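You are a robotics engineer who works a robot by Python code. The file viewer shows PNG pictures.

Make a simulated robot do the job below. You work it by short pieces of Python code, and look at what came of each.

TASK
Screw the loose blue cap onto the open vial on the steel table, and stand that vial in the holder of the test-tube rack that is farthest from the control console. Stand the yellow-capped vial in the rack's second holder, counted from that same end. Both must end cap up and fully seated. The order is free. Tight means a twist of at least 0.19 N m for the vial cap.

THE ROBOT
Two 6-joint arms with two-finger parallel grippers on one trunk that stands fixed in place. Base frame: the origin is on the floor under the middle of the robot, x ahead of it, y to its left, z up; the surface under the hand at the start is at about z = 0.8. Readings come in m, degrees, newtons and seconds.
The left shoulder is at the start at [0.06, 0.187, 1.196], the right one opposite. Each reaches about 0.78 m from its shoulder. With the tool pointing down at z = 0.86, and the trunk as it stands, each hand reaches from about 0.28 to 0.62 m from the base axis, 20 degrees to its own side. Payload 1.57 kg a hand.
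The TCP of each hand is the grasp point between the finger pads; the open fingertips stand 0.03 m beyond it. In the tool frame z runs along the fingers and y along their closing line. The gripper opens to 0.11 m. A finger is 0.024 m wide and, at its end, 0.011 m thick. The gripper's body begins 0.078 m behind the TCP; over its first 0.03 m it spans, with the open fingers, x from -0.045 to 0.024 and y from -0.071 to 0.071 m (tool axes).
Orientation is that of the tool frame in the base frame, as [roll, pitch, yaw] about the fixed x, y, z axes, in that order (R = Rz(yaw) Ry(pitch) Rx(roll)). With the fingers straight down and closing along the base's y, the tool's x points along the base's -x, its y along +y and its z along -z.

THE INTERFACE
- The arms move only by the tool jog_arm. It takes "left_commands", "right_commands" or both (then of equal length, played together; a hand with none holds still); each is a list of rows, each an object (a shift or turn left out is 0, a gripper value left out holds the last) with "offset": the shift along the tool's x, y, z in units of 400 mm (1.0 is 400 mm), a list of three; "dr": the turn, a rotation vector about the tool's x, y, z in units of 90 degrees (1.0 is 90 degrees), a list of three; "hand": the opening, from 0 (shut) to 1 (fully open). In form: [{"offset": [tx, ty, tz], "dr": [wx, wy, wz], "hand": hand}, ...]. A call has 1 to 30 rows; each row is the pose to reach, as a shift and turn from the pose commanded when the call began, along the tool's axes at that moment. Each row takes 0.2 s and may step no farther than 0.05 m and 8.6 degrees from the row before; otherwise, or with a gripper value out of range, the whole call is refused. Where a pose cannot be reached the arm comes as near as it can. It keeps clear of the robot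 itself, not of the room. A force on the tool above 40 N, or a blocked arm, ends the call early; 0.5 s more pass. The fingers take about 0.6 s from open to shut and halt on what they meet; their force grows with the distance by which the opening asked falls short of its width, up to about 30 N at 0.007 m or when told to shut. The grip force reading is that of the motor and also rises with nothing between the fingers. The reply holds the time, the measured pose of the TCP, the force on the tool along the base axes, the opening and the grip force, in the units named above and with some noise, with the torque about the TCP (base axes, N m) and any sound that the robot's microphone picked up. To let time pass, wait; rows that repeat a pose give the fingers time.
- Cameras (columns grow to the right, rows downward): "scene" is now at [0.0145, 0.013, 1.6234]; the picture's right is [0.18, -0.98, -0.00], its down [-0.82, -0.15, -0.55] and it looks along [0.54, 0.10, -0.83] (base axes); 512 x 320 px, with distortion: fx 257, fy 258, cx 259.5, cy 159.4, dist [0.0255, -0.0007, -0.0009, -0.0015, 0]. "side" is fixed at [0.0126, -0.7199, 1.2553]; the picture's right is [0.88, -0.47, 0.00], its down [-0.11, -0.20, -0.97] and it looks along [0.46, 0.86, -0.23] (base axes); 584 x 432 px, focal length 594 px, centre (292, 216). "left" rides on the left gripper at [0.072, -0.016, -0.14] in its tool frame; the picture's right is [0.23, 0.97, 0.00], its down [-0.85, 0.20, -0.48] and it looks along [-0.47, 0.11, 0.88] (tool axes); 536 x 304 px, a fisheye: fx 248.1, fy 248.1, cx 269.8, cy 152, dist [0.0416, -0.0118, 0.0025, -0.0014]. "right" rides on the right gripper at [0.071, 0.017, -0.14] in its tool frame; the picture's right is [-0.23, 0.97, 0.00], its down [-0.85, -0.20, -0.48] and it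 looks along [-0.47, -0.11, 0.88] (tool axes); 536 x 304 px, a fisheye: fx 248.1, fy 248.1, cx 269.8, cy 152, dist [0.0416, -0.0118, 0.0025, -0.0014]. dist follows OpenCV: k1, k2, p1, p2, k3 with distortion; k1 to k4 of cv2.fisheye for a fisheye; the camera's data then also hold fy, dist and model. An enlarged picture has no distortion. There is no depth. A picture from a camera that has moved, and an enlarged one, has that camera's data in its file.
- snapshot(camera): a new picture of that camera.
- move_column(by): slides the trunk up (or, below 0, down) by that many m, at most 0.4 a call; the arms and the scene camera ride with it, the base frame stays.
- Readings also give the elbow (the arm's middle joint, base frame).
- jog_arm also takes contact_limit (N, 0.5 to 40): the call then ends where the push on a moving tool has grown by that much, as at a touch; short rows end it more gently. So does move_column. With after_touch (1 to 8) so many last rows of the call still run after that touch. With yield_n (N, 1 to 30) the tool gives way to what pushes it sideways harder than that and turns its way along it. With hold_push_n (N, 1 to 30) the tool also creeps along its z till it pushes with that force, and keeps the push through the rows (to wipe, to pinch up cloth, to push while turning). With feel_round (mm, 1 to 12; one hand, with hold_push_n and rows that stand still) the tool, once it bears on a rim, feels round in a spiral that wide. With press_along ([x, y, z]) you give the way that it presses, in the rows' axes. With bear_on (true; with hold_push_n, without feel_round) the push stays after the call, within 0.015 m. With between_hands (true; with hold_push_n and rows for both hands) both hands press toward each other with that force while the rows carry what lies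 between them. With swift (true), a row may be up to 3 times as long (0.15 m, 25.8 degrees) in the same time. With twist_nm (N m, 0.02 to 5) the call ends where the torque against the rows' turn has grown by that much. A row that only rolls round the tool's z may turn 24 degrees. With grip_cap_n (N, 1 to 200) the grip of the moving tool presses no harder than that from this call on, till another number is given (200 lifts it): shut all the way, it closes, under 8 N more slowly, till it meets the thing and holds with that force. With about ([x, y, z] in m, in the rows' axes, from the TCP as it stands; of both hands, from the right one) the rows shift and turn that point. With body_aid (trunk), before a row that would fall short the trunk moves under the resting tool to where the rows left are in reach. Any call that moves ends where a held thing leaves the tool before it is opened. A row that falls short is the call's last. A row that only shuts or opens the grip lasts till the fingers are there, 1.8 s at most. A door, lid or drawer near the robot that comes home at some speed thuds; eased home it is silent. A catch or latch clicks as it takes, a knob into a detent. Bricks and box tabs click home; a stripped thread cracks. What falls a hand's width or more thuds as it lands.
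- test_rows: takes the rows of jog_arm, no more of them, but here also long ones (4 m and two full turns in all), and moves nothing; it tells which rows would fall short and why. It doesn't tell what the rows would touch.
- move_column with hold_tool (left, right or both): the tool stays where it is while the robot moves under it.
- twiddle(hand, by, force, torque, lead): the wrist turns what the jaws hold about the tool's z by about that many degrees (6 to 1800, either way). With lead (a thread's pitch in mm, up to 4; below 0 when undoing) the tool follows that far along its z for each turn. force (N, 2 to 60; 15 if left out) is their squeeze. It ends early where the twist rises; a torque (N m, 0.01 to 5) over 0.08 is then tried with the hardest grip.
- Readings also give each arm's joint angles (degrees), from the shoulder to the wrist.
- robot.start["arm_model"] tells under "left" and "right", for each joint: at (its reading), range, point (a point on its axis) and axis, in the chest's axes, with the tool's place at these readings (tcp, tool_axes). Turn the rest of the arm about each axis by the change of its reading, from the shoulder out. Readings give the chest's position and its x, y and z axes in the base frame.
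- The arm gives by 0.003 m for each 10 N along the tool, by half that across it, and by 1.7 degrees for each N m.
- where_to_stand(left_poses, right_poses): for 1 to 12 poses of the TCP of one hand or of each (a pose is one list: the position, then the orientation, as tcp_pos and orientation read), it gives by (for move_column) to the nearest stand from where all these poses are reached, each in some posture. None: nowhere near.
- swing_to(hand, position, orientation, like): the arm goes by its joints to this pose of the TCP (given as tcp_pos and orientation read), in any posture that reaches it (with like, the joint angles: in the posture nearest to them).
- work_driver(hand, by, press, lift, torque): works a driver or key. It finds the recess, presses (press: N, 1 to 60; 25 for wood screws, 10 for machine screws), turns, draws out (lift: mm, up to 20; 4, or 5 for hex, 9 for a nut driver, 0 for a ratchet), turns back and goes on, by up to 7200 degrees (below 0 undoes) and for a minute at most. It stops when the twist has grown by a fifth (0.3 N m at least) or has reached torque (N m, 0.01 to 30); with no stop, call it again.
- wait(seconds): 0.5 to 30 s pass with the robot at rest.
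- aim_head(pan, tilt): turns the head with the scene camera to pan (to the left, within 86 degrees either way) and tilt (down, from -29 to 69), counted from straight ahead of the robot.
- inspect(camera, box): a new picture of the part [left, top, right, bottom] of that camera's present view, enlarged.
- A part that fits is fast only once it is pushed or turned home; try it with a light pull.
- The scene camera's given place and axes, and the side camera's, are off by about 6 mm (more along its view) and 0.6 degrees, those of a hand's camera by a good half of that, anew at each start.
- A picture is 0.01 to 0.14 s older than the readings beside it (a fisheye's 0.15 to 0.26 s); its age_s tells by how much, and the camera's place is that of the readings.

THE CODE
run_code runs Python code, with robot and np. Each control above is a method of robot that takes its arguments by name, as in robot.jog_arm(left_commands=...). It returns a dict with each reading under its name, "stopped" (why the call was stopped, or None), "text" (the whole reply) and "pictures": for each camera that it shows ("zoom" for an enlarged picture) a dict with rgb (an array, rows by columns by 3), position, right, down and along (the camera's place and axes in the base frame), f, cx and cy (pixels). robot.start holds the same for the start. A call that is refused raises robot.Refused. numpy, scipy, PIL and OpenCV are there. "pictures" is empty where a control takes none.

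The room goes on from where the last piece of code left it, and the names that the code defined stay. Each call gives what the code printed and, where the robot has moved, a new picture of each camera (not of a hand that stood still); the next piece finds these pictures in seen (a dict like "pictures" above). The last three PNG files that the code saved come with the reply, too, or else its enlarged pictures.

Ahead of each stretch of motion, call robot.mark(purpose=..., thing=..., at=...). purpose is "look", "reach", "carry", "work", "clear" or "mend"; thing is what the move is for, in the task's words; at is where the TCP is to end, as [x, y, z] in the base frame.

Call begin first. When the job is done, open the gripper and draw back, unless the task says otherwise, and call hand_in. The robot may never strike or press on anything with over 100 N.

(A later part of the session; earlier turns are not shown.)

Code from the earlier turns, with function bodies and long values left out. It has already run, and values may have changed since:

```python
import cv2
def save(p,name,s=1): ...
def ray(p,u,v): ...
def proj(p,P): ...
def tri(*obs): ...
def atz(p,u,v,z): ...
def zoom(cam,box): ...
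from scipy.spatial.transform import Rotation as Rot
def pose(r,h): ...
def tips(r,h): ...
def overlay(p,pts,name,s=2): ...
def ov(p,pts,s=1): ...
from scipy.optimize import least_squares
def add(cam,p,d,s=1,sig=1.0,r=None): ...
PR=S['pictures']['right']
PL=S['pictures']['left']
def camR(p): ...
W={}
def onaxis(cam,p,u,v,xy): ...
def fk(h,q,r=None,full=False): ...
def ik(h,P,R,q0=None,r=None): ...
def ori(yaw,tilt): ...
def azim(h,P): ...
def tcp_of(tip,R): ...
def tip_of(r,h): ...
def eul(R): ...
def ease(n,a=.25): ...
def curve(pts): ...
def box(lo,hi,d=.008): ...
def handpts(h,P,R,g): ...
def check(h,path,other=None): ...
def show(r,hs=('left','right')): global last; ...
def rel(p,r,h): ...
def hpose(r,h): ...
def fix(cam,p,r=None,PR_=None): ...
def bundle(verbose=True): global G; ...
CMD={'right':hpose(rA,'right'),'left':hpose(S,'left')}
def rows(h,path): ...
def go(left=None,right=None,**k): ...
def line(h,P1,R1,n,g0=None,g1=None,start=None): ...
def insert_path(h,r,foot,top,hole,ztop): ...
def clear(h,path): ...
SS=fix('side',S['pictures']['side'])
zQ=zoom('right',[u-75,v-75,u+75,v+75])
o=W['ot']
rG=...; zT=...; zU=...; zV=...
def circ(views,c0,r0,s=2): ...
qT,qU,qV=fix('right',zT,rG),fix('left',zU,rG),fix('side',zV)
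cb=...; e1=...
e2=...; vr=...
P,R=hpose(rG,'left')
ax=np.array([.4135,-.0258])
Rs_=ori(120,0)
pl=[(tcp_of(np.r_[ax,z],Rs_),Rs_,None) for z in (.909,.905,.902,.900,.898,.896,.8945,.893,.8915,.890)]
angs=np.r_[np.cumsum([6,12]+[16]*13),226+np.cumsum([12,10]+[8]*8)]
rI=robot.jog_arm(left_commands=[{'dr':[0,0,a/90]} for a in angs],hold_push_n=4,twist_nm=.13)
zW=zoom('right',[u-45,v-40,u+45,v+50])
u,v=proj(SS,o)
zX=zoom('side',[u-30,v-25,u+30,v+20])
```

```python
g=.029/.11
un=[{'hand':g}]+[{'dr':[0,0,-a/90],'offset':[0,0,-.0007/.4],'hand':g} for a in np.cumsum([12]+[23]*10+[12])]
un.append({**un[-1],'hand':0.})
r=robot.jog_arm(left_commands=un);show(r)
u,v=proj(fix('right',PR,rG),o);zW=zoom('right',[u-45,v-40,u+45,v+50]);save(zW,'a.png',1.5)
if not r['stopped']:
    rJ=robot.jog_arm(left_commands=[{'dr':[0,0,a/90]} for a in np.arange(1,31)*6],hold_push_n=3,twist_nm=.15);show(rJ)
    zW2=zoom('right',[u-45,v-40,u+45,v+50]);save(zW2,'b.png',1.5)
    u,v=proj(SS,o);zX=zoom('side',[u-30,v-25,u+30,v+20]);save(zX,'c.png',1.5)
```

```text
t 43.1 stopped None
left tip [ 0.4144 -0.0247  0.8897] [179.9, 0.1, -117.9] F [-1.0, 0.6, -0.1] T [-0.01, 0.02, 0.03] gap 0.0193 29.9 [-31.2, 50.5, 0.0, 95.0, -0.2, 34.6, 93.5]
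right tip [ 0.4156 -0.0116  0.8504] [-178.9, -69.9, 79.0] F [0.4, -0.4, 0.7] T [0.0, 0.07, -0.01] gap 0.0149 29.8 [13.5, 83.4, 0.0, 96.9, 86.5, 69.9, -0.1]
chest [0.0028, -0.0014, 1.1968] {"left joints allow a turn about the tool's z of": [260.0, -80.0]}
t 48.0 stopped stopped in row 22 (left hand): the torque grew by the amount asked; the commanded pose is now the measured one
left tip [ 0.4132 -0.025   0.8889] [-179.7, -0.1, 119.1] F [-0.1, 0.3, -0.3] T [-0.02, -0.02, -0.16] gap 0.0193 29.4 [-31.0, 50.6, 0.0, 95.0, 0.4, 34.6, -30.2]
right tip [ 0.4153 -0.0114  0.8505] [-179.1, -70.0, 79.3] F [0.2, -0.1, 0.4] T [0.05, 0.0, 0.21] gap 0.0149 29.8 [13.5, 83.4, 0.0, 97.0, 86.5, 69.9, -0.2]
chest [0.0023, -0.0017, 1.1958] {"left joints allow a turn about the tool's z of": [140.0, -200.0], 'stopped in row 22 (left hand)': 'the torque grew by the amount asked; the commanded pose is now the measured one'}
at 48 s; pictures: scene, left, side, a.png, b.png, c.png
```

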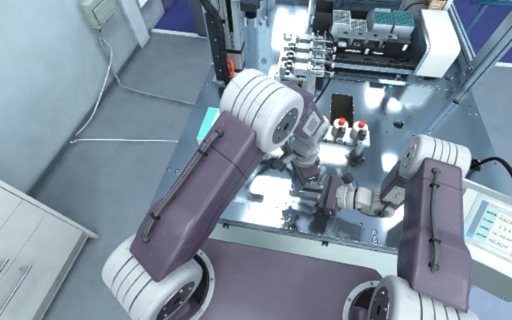

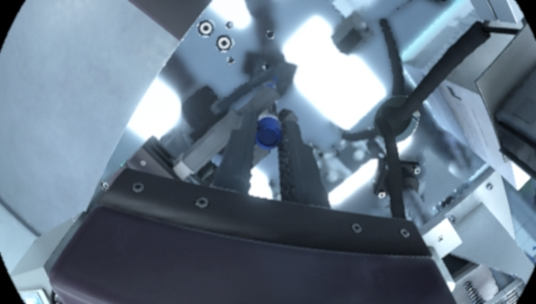

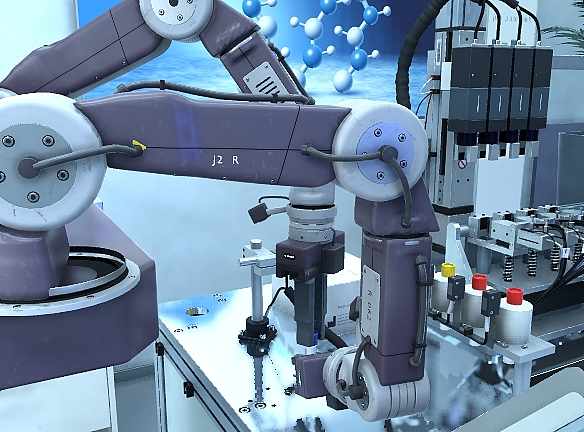

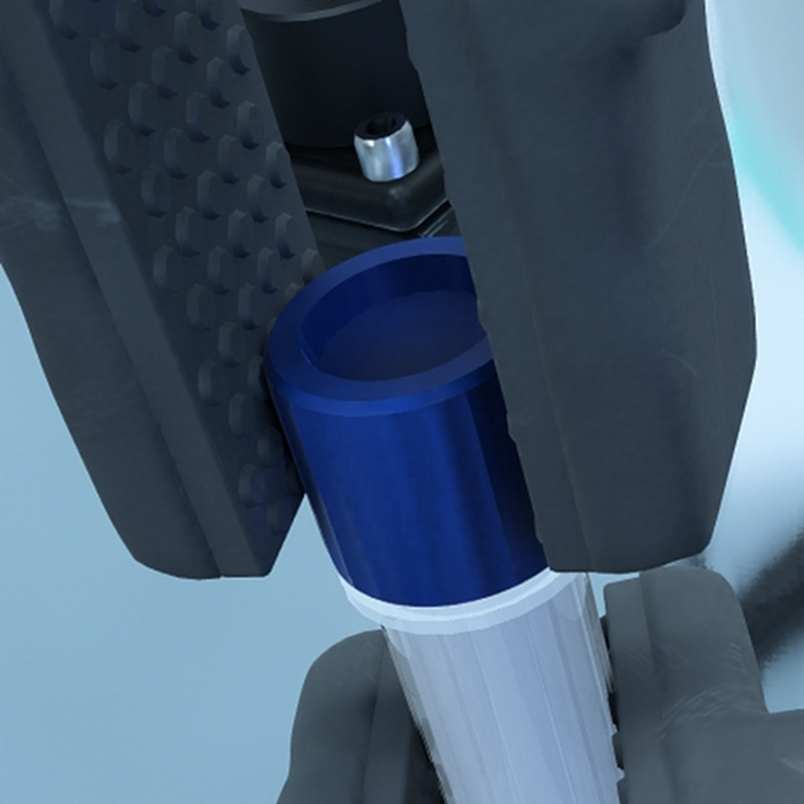

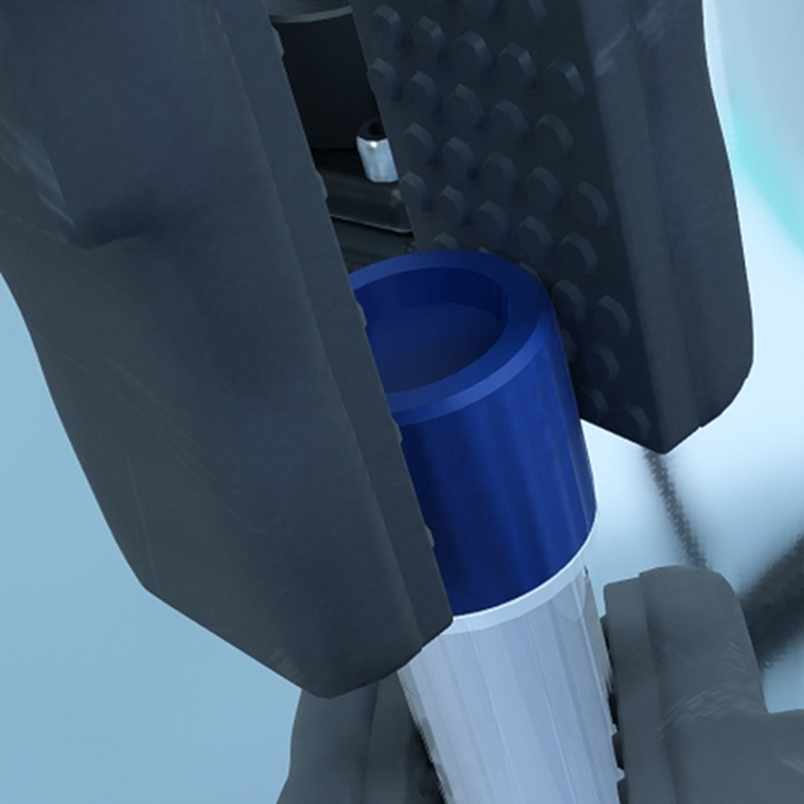

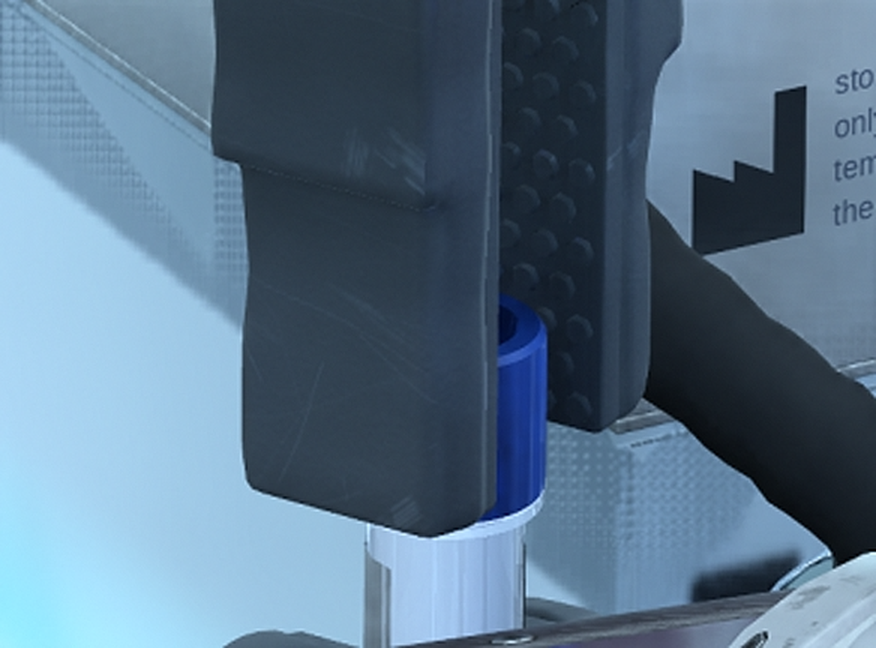

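```python
u,v=proj(fix('right',PR,rG),o-[0,0,.02]);zb0=zoom('right',[u-45,v-45,u+45,v+45])
us,vs=proj(SS,o);zs0=zoom('side',[us-20,vs-5,us+20,vs+25])
rK=robot.jog_arm(left_commands=[{'dr':[0,0,a/90]} for a in np.arange(1,7)*1.],twist_nm=.1);show(rK)
zb1=zoom('right',[u-45,v-45,u+45,v+45]);zs1=zoom('side',[us-20,vs-5,us+20,vs+25])
save(np.hstack([zb0['rgb'],zb1['rgb']]),'a.png');save(np.hstack([zs0['rgb'],zs1['rgb']]),'b.png')
```

```text
t 49.2 stopped stopped in row 5 (left hand): the torque grew by the amount asked; the commanded pose is now the measured one
left tip [ 0.4133 -0.0251  0.8893] [-179.6, -0.2, 117.2] F [0.7, 0.1, -0.2] T [0.01, -0.02, 0.06] gap 0.0193 30.2 [-31.0, 50.7, 0.0, 94.7, 0.4, 34.9, -32.1]
right tip [ 0.4154 -0.0114  0.8509] [-178.7, -70.0, 78.3] F [0.3, 0.3, 0.1] T [-0.02, 0.01, -0.05] gap 0.0149 30.2 [13.6, 83.3, 0.0, 97.7, 87.3, 70.0, -0.8]
chest [0.0021, -0.0017, 1.1959] {"left joints allow a turn about the tool's z of": [140.0, -200.0], 'stopped in row 5 (left hand)': 'the torque grew by the amount asked; the commanded pose is now the measured one'}
at 49 s; pictures: scene, side, a.png, b.png
```

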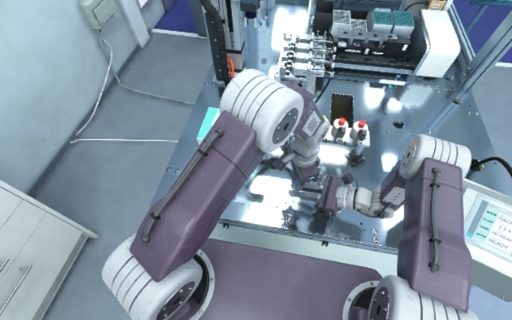

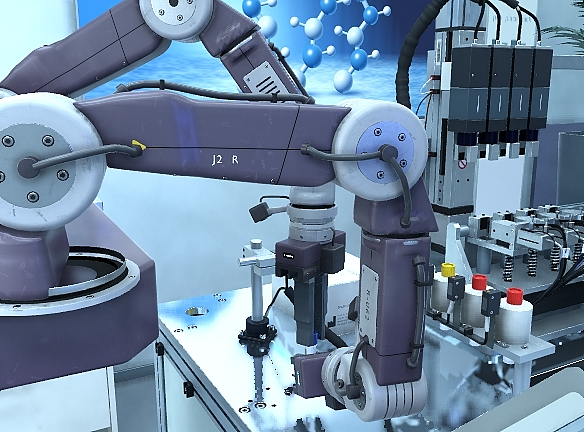

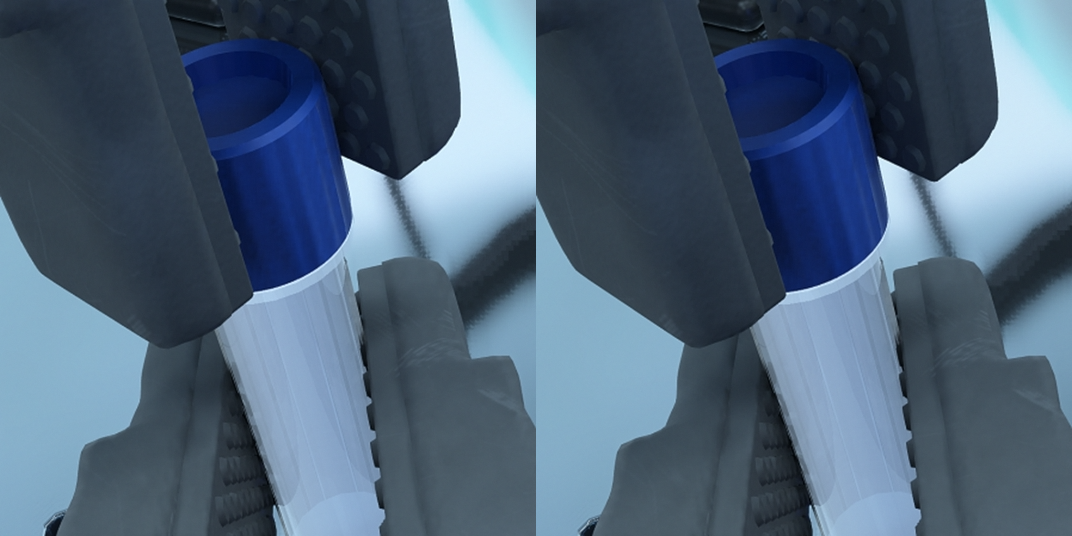

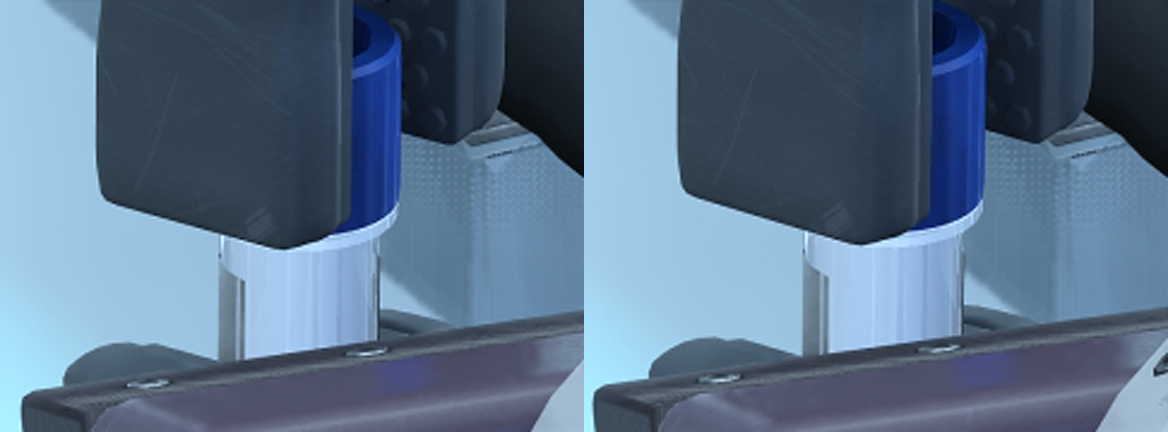

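```python
rL=robot.jog_arm(left_commands=[{'dr':[0,0,a/90]} for a in (1,2,3,3.5,4)],twist_nm=.37);show(rL);print([l for l in rL['text'].split('\n') if 'sound' in l or 'heard' in l])
zb2=zoom('right',[u-45,v-45,u+45,v+45]);zs2=zoom('side',[us-20,vs-5,us+20,vs+25])
save(np.hstack([zb1['rgb'],zb2['rgb']]),'a.png');save(np.hstack([zs1['rgb'],zs2['rgb']]),'b.png')
```

```text
t 50.6 stopped None
left tip [ 0.4131 -0.025   0.8893] [-179.6, -0.3, 113.9] F [0.1, -0.1, 0.1] T [0.0, 0.0, 0.2] gap 0.0188 30.4 [-31.1, 50.7, 0.0, 94.6, 0.2, 35.1, -35.2]
right tip [ 0.4156 -0.0115  0.851 ] [-178.9, -70.1, 78.1] F [-0.1, -0.3, 0.0] T [0.02, -0.03, -0.24] gap 0.0149 29.8 [13.6, 83.3, 0.0, 98.0, 87.7, 70.0, -1.1]
chest [0.0021, -0.0017, 1.1959] {"left joints allow a turn about the tool's z of": [130.0, -210.0]}
[]
at 51 s; pictures: scene, left, side, a.png, b.png
```

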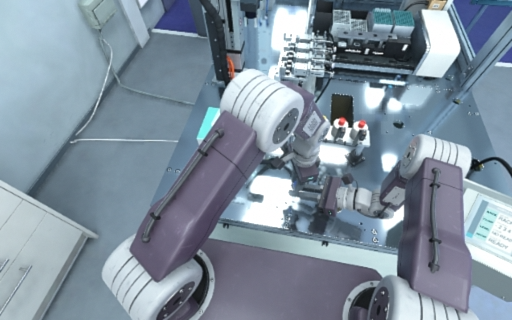

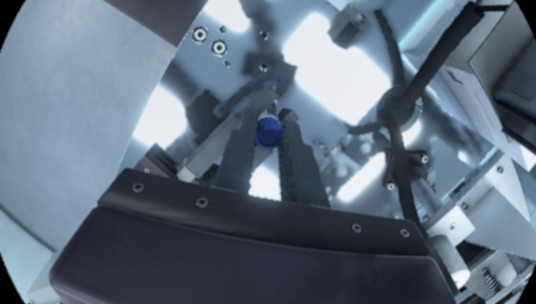

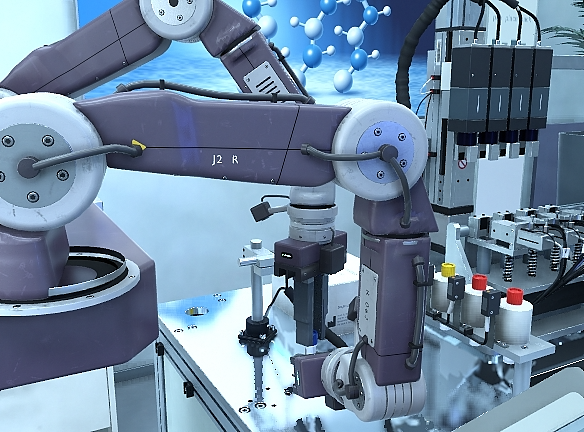

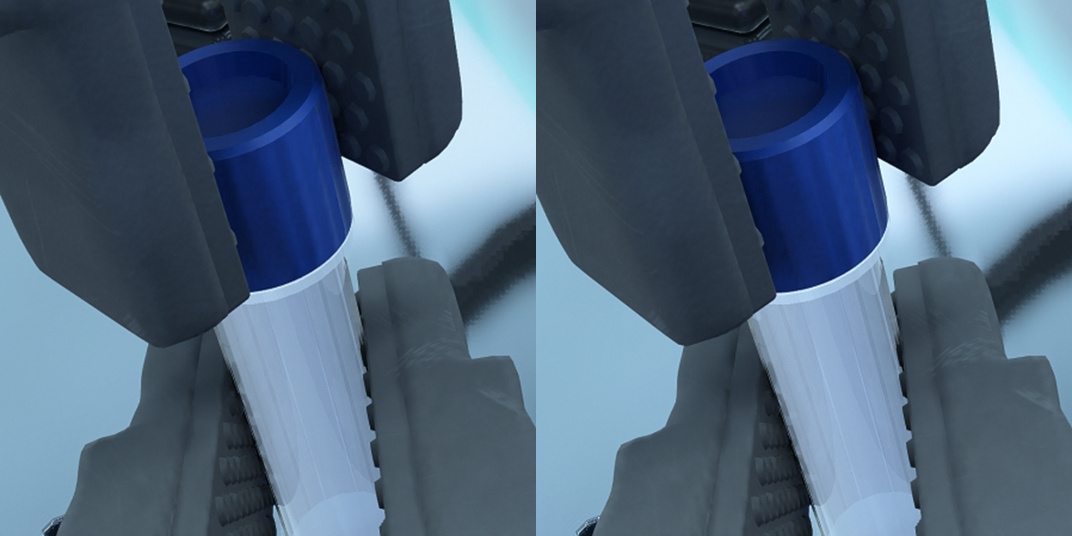

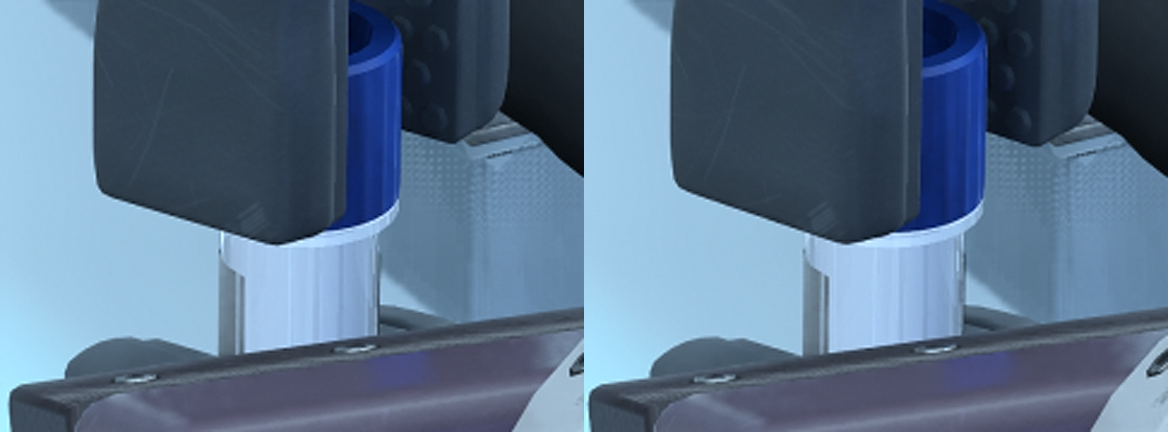

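```python
rM=robot.jog_arm(left_commands=[{'dr':[0,0,a/90]} for a in (1,2,3,4)],twist_nm=.14);show(rM)
zb3=zoom('right',[u-45,v-45,u+45,v+45]);zs3=zoom('side',[us-20,vs-5,us+20,vs+25])
save(np.hstack([zb2['rgb'],zb3['rgb']]),'a.png');save(np.hstack([zs2['rgb'],zs3['rgb']]),'b.png')
```

```text
t 51.9 stopped None
left tip [ 0.4132 -0.0252  0.8891] [-179.8, -0.2, 109.7] F [0.6, 0.4, 0.4] T [0.02, -0.06, 0.21] gap 0.0189 29.8 [-31.1, 50.7, 0.0, 94.6, 0.2, 35.0, -39.3]
right tip [ 0.4157 -0.012   0.8507] [-178.9, -70.2, 78.0] F [0.3, -0.7, 0.2] T [0.0, -0.03, -0.22] gap 0.0149 29.9 [13.7, 83.4, 0.0, 97.9, 87.6, 70.0, -1.1]
chest [0.0021, -0.0018, 1.1959] {"left joints allow a turn about the tool's z of": [130.0, -210.0]}
at 52 s; pictures: scene, left, side, a.png, b.png
```

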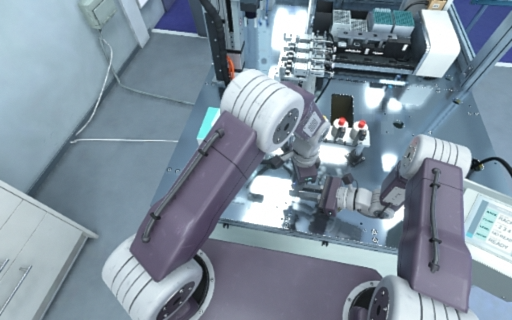

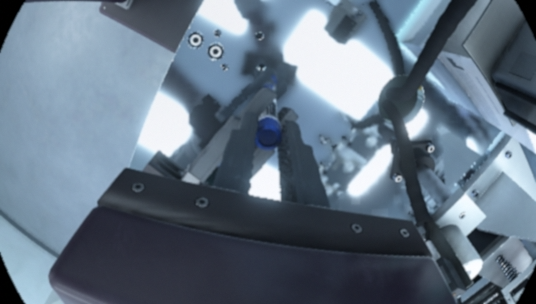

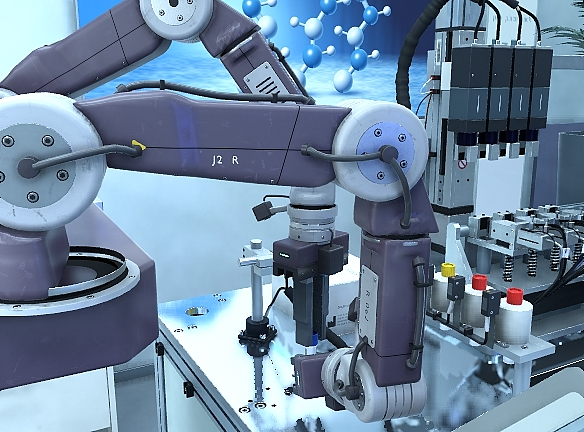

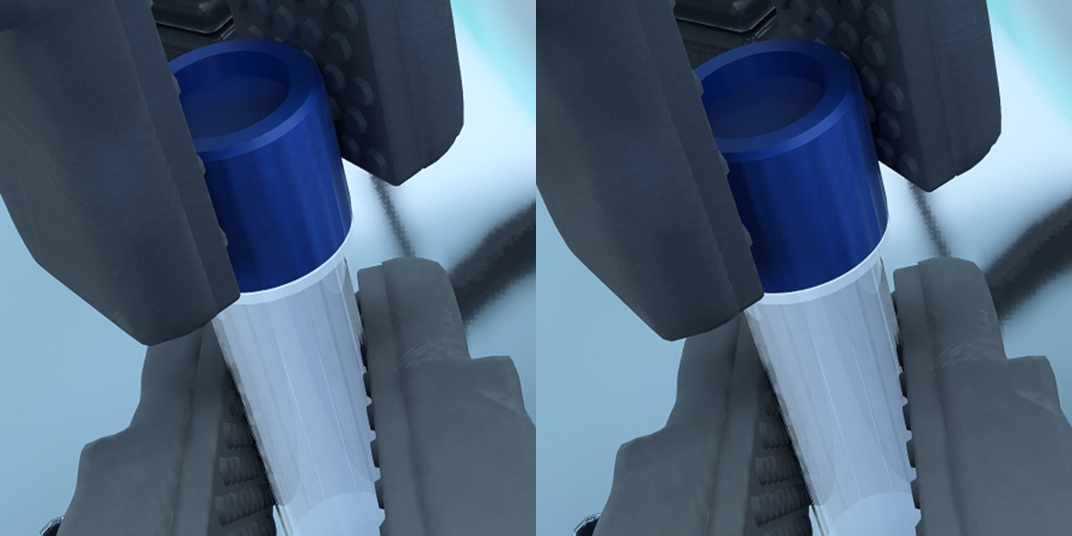

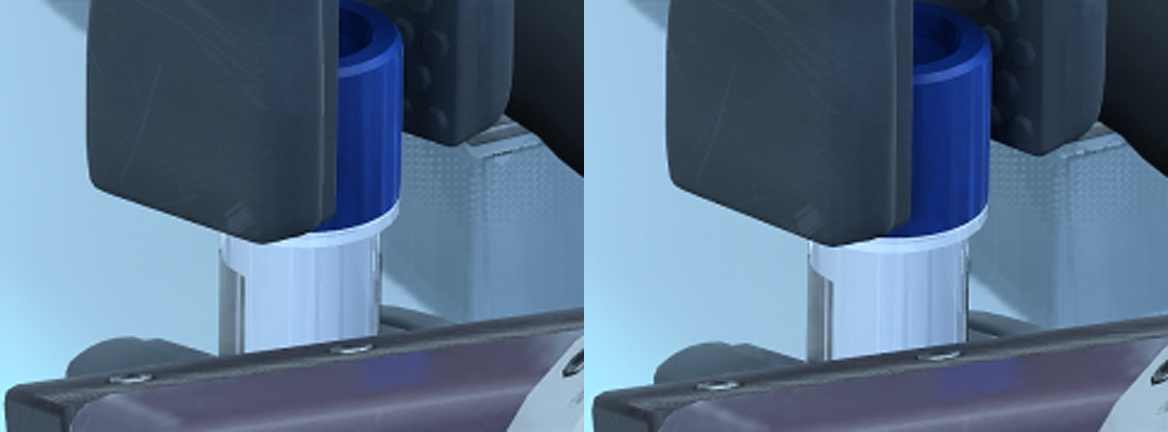

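```python
def unwrap(q,cx,rad,z0,z1,a0=-175,a1=-15):
    A=np.radians(np.arange(a0,a1,.2));Z=np.linspace(z1,z0,60)
    P=np.stack(np.broadcast_arrays(cx[0]+rad*np.cos(A)[None],cx[1]+rad*np.sin(A)[None],Z[:,None]),-1)-q['position']
    U=q['f']*(P@q['right'])/(P@q['along'])+q['cx'];V=q['f']*(P@q['down'])/(P@q['along'])+q['cy']
    return cv2.remap(np.ascontiguousarray(q['rgb']),U.astype('f4'),V.astype('f4'),cv2.INTER_CUBIC)
ims=[]
for z in (zb0,zb1,zb2,zb3):
    im=unwrap(fix('right',z,rG),ax,.0098,.887,.899)[:,:,2].astype(float).mean(0)
    ims.append(np.tile(np.clip((im-50)*3,0,255),(60,1)));ims.append(np.zeros((3,len(im))))
for z in (zb0,zb1,zb2,zb3):
    im=unwrap(fix('right',z,rG),ax,.008,.868,.88)[:,:,1].astype(float).mean(0)
    ims.append(np.tile(np.clip((im-cv2.GaussianBlur(im[None],(0,0),25)[0])*25+128,0,255),(60,1)));ims.append(np.zeros((3,len(im))))
save(np.vstack(ims).astype('u1'),'a.png',1.4)
save(np.hstack([np.clip(z['rgb'][30:310,160:360].astype(float)*2,0,255).astype('u1') for z in (zb1,zb2,zb3)]),'b.png',2.4)
```

```text
at 52 s; pictures: a.png, b.png
```

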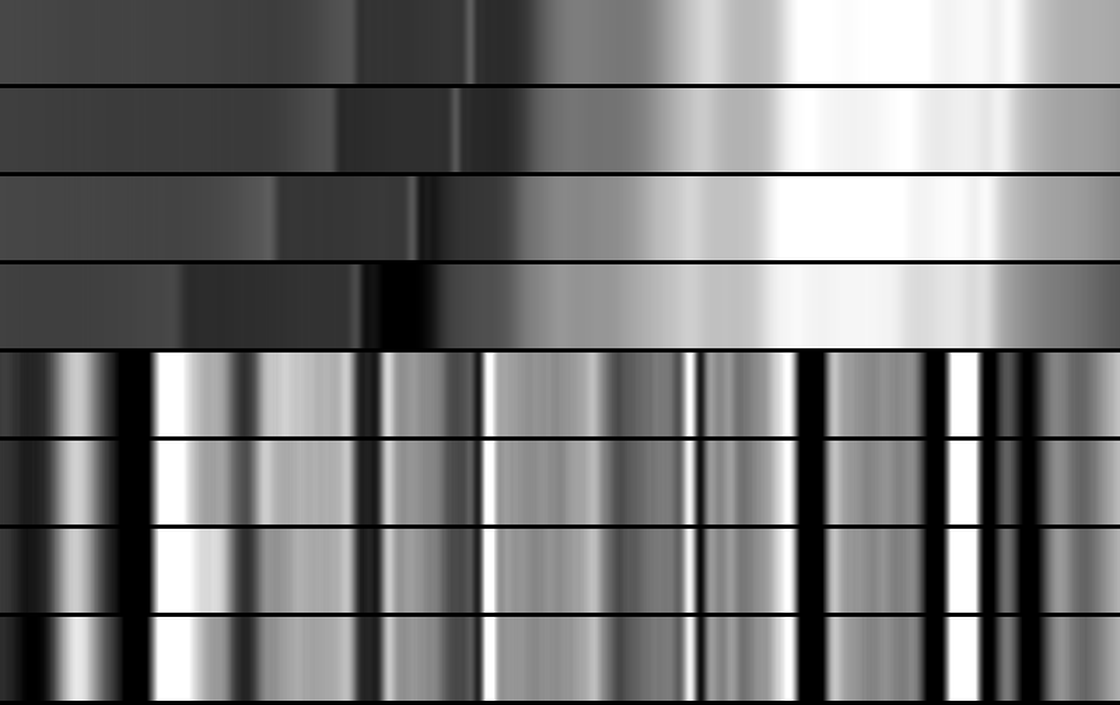

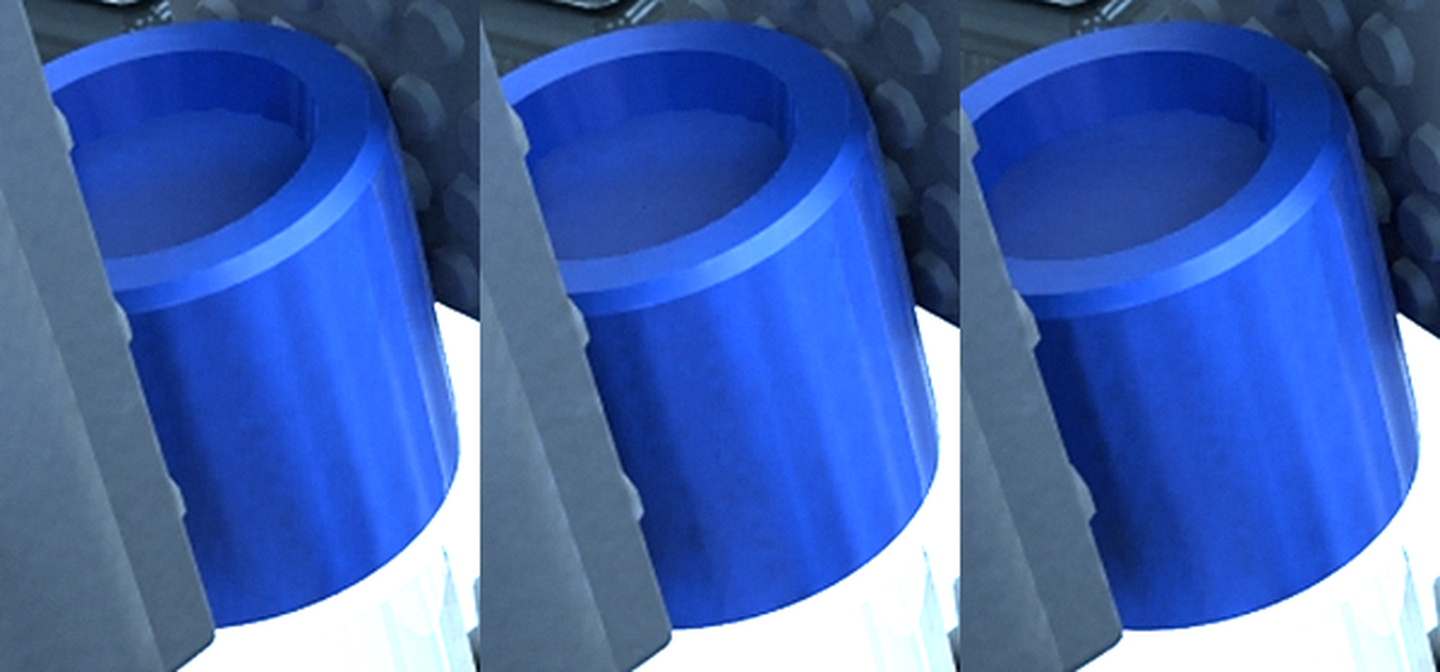

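```python
U=[]
for z in (zb0,zb1,zb2,zb3):
    im=np.log(unwrap(fix('right',z,rG),ax,.0098,.887,.899,-105,-55).astype(float).sum(2))
    im-=im.mean(0);im=cv2.GaussianBlur(im,(0,0),sigmaX=4,sigmaY=1)-cv2.GaussianBlur(im,(0,0),sigmaX=25,sigmaY=5);U.append(im)
for a,b in zip(U,U[1:]):
    cs=[np.corrcoef(a[3:-3,45:-45].ravel(),np.roll(b,k,1)[3:-3,45:-45].ravel())[0,1] for k in range(-10,40)]
    print((np.argmax(cs)-10)*.2,round(max(cs),2))
```

```text
1.0 0.45
1.6 0.51
0.2 0.7
at 52 s; pictures: none, as the robot has not moved
```

```python
U=[]
for z in (zb0,zb1,zb2,zb3):
    im=np.log(unwrap(fix('right',z,rG),ax,.0098,.8858,.8998,-115,-55).astype(float).sum(2))
    x=np.linspace(-1,1,60);im-=np.polynomial.polynomial.polyval(x,np.polynomial.polynomial.polyfit(x,im,2)).T
    im=cv2.GaussianBlur(im,(0,0),sigmaX=4,sigmaY=.8);U.append(im)
for a,b in zip(U,U[1:]):
    cs=[np.corrcoef(a[3:-3,70:-45].ravel(),np.roll(b,k,1)[3:-3,70:-45].ravel())[0,1] for k in range(-10,40,2)]
    print(np.round(cs,2))
save(np.vstack([cv2.resize(np.clip(128+i*5000,0,255).astype('u1'),(900,240)) for i in U]),'a.png')
def enh(z):
    im=z['rgb'][35:165,170:330].astype(float).sum(2);im=cv2.resize(im,None,fx=4,fy=4,interpolation=cv2.INTER_CUBIC)
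    return np.clip(128+8*(cv2.GaussianBlur(im,(0,0),2)-cv2.GaussianBlur(im,(0,0),25)),0,255).astype('u1')
save(np.vstack([np.hstack([enh(zb0),enh(zb1)]),np.hstack([enh(zb2),enh(zb3)])]),'b.png')
```

```text
[0.27 0.29 0.31 0.33 0.34 0.34 0.34 0.34 0.33 0.33 0.33 0.33 0.33 0.33 0.34 0.34 0.33 0.33 0.32 0.31 0.3  0.28 0.26 0.22 0.18]
[0.24 0.26 0.28 0.29 0.31 0.32 0.34 0.36 0.37 0.38 0.39 0.4  0.4  0.4  0.4  0.39 0.38 0.36 0.35 0.34 0.33 0.32 0.32 0.32 0.32]
[0.31 0.35 0.38 0.42 0.45 0.48 0.49 0.49 0.49 0.48 0.47 0.46 0.45 0.44 0.43 0.42 0.41 0.39 0.37 0.35 0.34 0.34 0.34 0.35 0.36]
at 52 s; pictures: a.png, b.png
```

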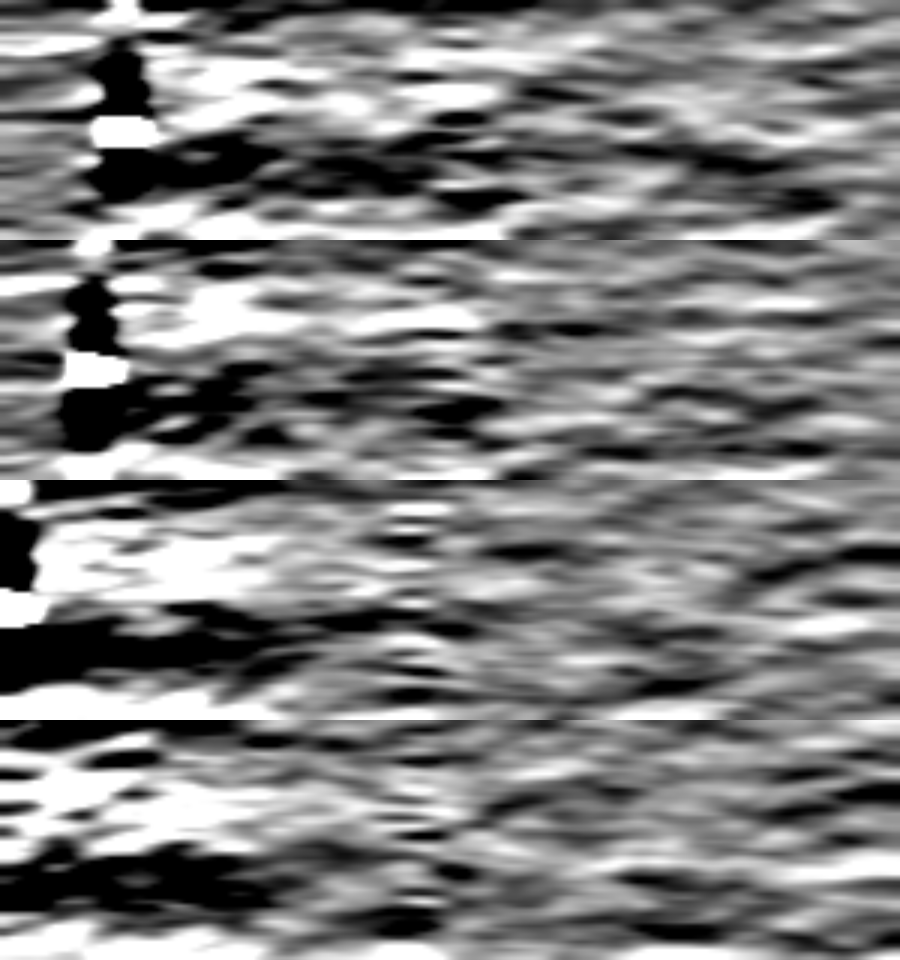

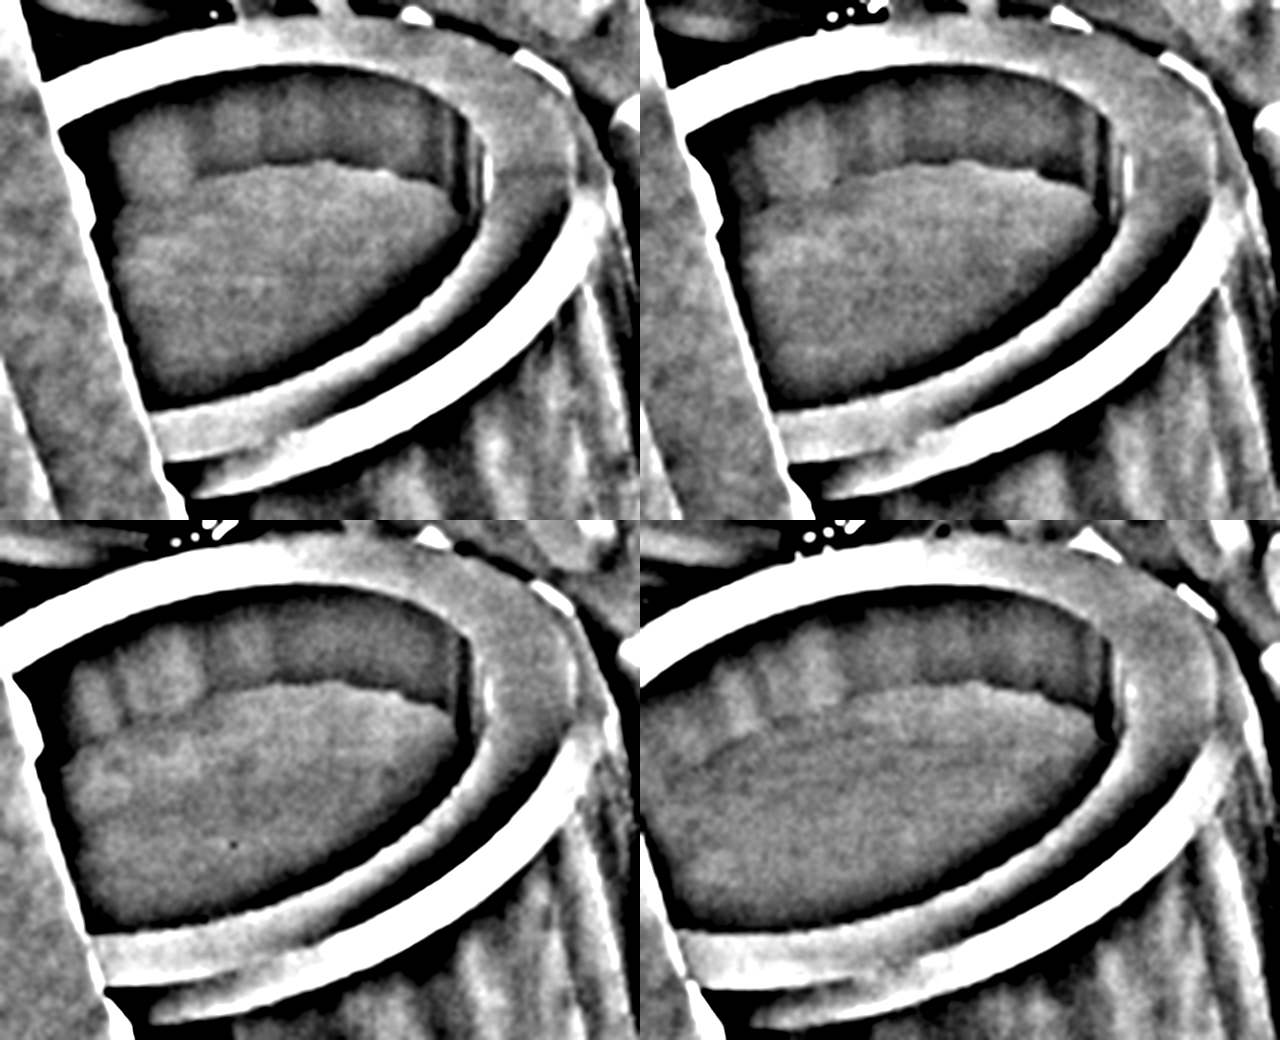

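```python
Ts=[]
for i in range(3):
    r=robot.wait(seconds=.5);Ts.append((r['left_wrist_torque'][2],-r['right_wrist_torque'][2]))
print(Ts,np.mean(Ts));show(r)
```

```text
[(0.23, 0.23), (0.24, 0.25), (0.17, 0.18)] 0.21666666666666665
t 53.4 stopped None
left tip [ 0.4131 -0.0248  0.8891] [-179.6, -0.4, 109.6] F [0.5, 0.7, 0.9] T [0.01, -0.03, 0.17] gap 0.0189 30.2 [-31.1, 50.7, 0.0, 94.7, 0.2, 34.9, -39.4]
right tip [ 0.4158 -0.0117  0.8508] [-178.9, -70.1, 78.1] F [-1.3, 0.2, 0.4] T [0.01, -0.02, -0.18] gap 0.0149 30.4 [13.6, 83.3, 0.0, 97.9, 87.6, 70.0, -1.1]
chest [0.0021, -0.0017, 1.1959] {'left_mean force': [1.26, 0.46, -0.11], 'right_mean force': [-0.68, -0.43, 0.27]}
at 53 s; pictures: scene, side
```

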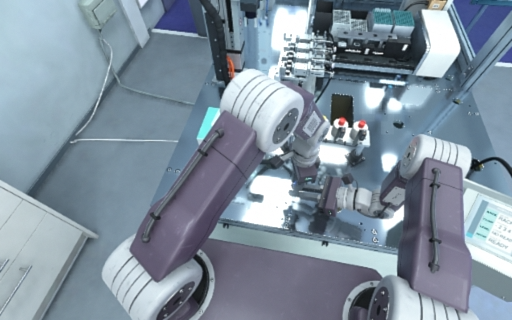

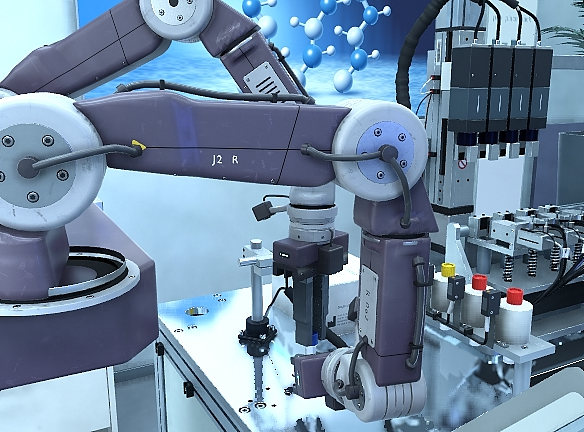

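```python
CMD['left']=(np.mean([pose(x,'left')[0] for x in (rM,r)],0),pose(rM,'left')[1])
CMD['right']=pose(r,'right')
vt=np.r_[ax,.902]
Rb=ori(azim('left',vt),25)
fw=np.r_[Rb[:2,2],0];fw/=np.linalg.norm(fw)
Pb=tcp_of(vt+[0,0,-.0105]+.0025*fw,Rb)
P0,R0=CMD['left']
pl=[(P0,R0,.036)]+line('left',Pb,Rb,8,.036,.032)+[(Pb,Rb,0.)]
check('left',pl);clear('left',pl)
for z in (.007,.145):
    R=ori(azim('left',W['h1']),25);print(ik('left',tcp_of(W['h1']+[.002,0,z],R),R))
t=robot.test_rows(left_commands=rows('left',pl))['text'];print(t)
if 'every row' in t:
    robot.mark(purpose='reach',thing='blue-capped vial',at=Pb.tolist())
    rN=go(left=pl[:-1])
    u,v=proj(fix('right',PR),o);zT=zoom('right',[u-60,v-55,u+60,v+65])
    u,v=proj(fix('left',PL),o);zU=zoom('left',[u-50,v-60,u+50,v+40])
    u,v=proj(SS,o);zV=zoom('side',[u-30,v-25,u+30,v+20])
    pts=[vt]+list(tips(rN,'left').values())
    save(ov(fix('right',zT),pts,2),'a.png');save(ov(fix('left',zU),pts,2),'b.png');save(ov(fix('side',zV),pts,2),'c.png')
```

```text
0 [ 0.413 -0.025  0.889] [-30.9  50.8   0.   94.8   0.1  34.7 -39.5] 0.0 hands 0.01
1 [ 0.413 -0.025  0.889] [-30.6  50.    0.   96.9   1.   32.  -38.3] 0.0 hands 0.01
2 [ 0.413 -0.026  0.889] [-30.   48.1   0.  101.9   3.5  25.4 -35.7] 0.0 hands 0.011
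3 [ 0.414 -0.027  0.889] [-29.6  46.3   0.  107.1   7.1  18.2 -33.8] 0.0 hands 0.01
4 [ 0.414 -0.027  0.89 ] [-29.4  45.    0.  112.1  13.7  10.9 -34.6] 0.0 hands 0.01
5 [ 0.414 -0.027  0.89 ] [-29.5  44.    0.  116.8  39.3   3.8 -54.3] 0.0 hands 0.01
6 [ 0.415 -0.027  0.891] [ -29.9   43.5    0.   121.1  159.4    5.  -168.2] 0.0 hands 0.009
7 [ 0.415 -0.027  0.891] [ -29.1   43.4    0.   124.   164.    10.7 -168.3] 5.6 hands 0.008
8 [ 0.416 -0.027  0.892] [ -28.6   43.4    0.   125.1  164.    12.9 -166.5] 8.5 hands 0.009
9 [ 0.416 -0.027  0.892] [ -28.6   43.4    0.   125.1  164.    12.9 -166.5] 8.5 hands 0.014
left {'rack': (np.float64(0.073), 0), 'table': (np.float64(0.086), 4), 'console': (np.float64(0.297), 0), 'vial': (np.float64(0.001), 9), 'post': (np.float64(0.035), 4)}
(array([-19.8,  54.6,   0. ,  68.6,   0.1,  31.7,  -0.2]), 0.0)
(array([-19.8,  45.5,   0. ,  54.3,   0.1,  55.2,  -0.1]), 0.0)
left hand would fall short: row 7, 8, 9, 10 (row 7: the arm can't take that pose from this posture; short by 0.001 m and 6.0 degrees; another posture of the arm reaches the last pose; with body_aid the robot looks for a place from which the rows are in reach)
at 53 s; pictures: scene, side
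```

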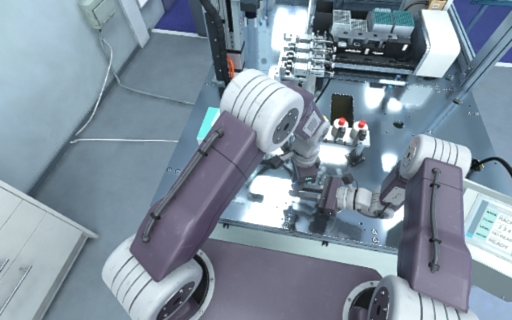

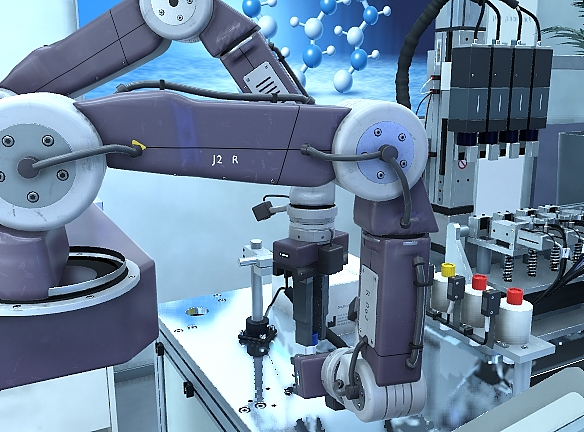

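```python
az=azim('left',vt);t0=P0+.03*R0[:,2];t1=Pb+.03*Rb[:,2]
rv=Rot.from_matrix(ori(az,0).T@R0).as_rotvec()
pl=[(P0,R0,.036)]
for u in ease(8):
    R=ori(az,25*u)@Rot.from_rotvec(rv*(1-u)).as_matrix();pl.append((tcp_of(t0+(t1-t0)*u,R),R,.036-.004*u))
check('left',pl)
t=robot.test_rows(left_commands=rows('left',pl))['text'];print(t)
if 'every row' in t:
    robot.mark(purpose='reach',thing='blue-capped vial',at=Pb.tolist())
    rN=go(left=pl)
    u,v=proj(fix('right',PR),o);zT=zoom('right',[u-60,v-55,u+60,v+65])
    u,v=proj(fix('left',PL),o);zU=zoom('left',[u-50,v-60,u+50,v+40])
    u,v=proj(SS,o);zV=zoom('side',[u-30,v-25,u+30,v+20])
    pts=[vt]+list(tips(rN,'left').values())
    save(ov(fix('right',zT),pts,2),'a.png');save(ov(fix('left',zU),pts,2),'b.png');save(ov(fix('side',zV),pts,2),'c.png')
```

```text
0 [ 0.413 -0.025  0.889] [-30.9  50.8   0.   94.8   0.1  34.7 -39.5] 0.0 hands 0.01
1 [ 0.413 -0.025  0.889] [-30.9  49.9   0.   97.    0.1  31.9 -37.2] 0.0 hands 0.01
2 [ 0.414 -0.025  0.89 ] [-30.9  47.9   0.  102.1   0.1  25.2 -31.8] 0.0 hands 0.011
3 [ 0.414 -0.026  0.89 ] [-30.9  46.2   0.  107.3   0.2  18.  -25.9] 0.0 hands 0.01
4 [ 0.414 -0.026  0.89 ] [-30.9  44.8   0.  112.2   0.3  10.6 -20.1] 0.0 hands 0.01
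5 [ 0.415 -0.026  0.891] [-30.9  43.9   0.  116.8   1.    3.1 -14.8] 0.0 hands 0.01
6 [ 0.415 -0.027  0.891] [-30.9  43.4   0.  121.1  -0.5  -4.5  -7.3] 0.0 hands 0.009
7 [ 0.416 -0.027  0.891] [-30.9  43.4   0.  124.8  -0.1 -11.7  -2.2] 0.0 hands 0.008
8 [ 0.416 -0.027  0.892] [-31.   43.5   0.  126.2  -0.  -14.8   0. ] 0.0 hands 0.009
left hand would fall short: row 7 (row 7: the arm can't take that pose from this posture; short by 0.001 m and 4.0 degrees; another posture of the arm reaches the last pose; with body_aid the robot looks for a place from which the rows are in reach)
at 53 s; pictures: scene, side
```

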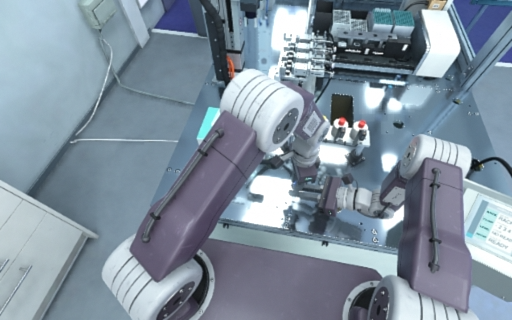

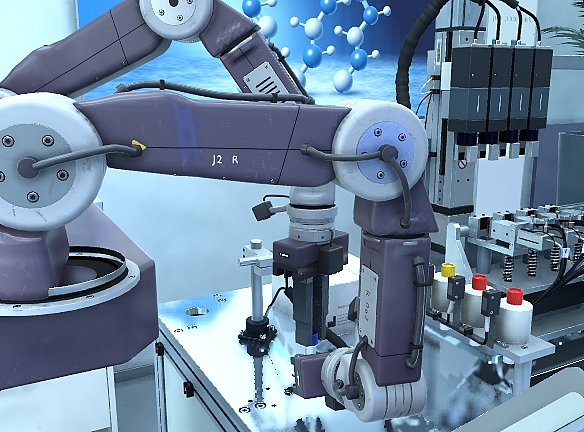

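```python
R0c=R0@Rot.from_euler('z',.6,degrees=True).as_matrix();CMD['left']=(P0,R0c)
rv=Rot.from_matrix(ori(az,0).T@R0c).as_rotvec()
def mk(lean,n=8,T=24):
    pl=[(P0,R0c,.036)]
    for u in ease(n):
        R=Rot.from_rotvec(fw*np.radians(lean)*np.sin(np.pi*u**1.7)).as_matrix()@ori(az,T*u)@Rot.from_rotvec(rv*(1-u)).as_matrix();pl.append((tcp_of(t0+(t1-t0)*u,R),R,.036-.004*u))
    return pl
for lean in (-.6,-.4,-.2,0,.2,.4,.6):
    print(lean,robot.test_rows(left_commands=rows('left',mk(lean)))['text'][:150])
```

```text
-0.6 left hand would fall short: row 7, 8, 9 (row 7: the arm can't take that pose from this posture; short by 0.001 m and 3.0 degrees; another posture of t
-0.4 left hand would fall short: row 7, 8, 9 (row 7: the arm can't take that pose from this posture; short by 0.001 m and 3.0 degrees; another posture of t
-0.2 every row is in reach
0 every row is in reach
0.2 every row is in reach
0.4 every row is in reach
0.6 every row is in reach
at 53 s; pictures: scene, side
```

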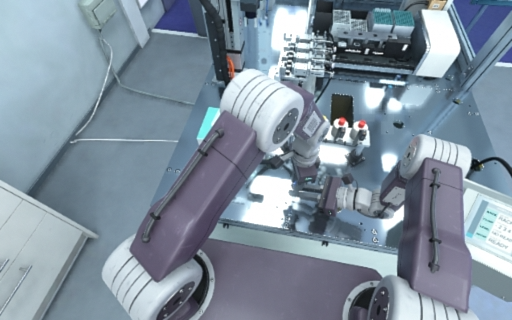

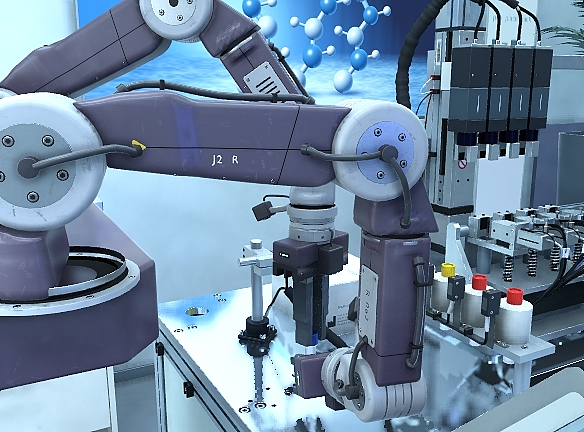

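```python
pl=mk(.3)
robot.mark(purpose='reach',thing='blue-capped vial',at=pl[-1][0].tolist())
rN=go(left=pl)
u,v=proj(fix('right',PR),o);zT=zoom('right',[u-60,v-55,u+60,v+65])
u,v=proj(fix('left',PL),o);zU=zoom('left',[u-50,v-60,u+50,v+40])
u,v=proj(SS,o);zV=zoom('side',[u-30,v-25,u+30,v+20])
pts=[vt]+list(tips(rN,'left').values())
save(ov(fix('right',zT),pts,2),'a.png');save(ov(fix('left',zU),pts,2),'b.png');save(ov(fix('side',zV),pts,2),'c.png')
```

```text
t 55.8 stopped None
left tip [ 0.4145 -0.0281  0.8911] [-179.8, 23.6, 149.3] F [0.2, 0.0, -0.2] T [0.05, -0.02, -0.01] gap 0.0331 0.1 [-31.2, 43.2, 0.0, 125.0, 0.4, -12.1, 0.1]
right tip [ 0.4156 -0.0114  0.8507] [-178.8, -70.0, 78.4] F [-1.0, 0.5, 0.2] T [-0.02, 0.0, 0.01] gap 0.0149 29.6 [13.6, 83.4, 0.0, 97.5, 87.2, 70.0, -0.6]
chest [0.001, -0.0, 1.1954] {"left joints allow a turn about the tool's z of": [170.0, -170.0]}
left reading - aim [-1.  -1.1 -0.3]
at 56 s; pictures: scene, left, side, a.png, b.png, c.png
```

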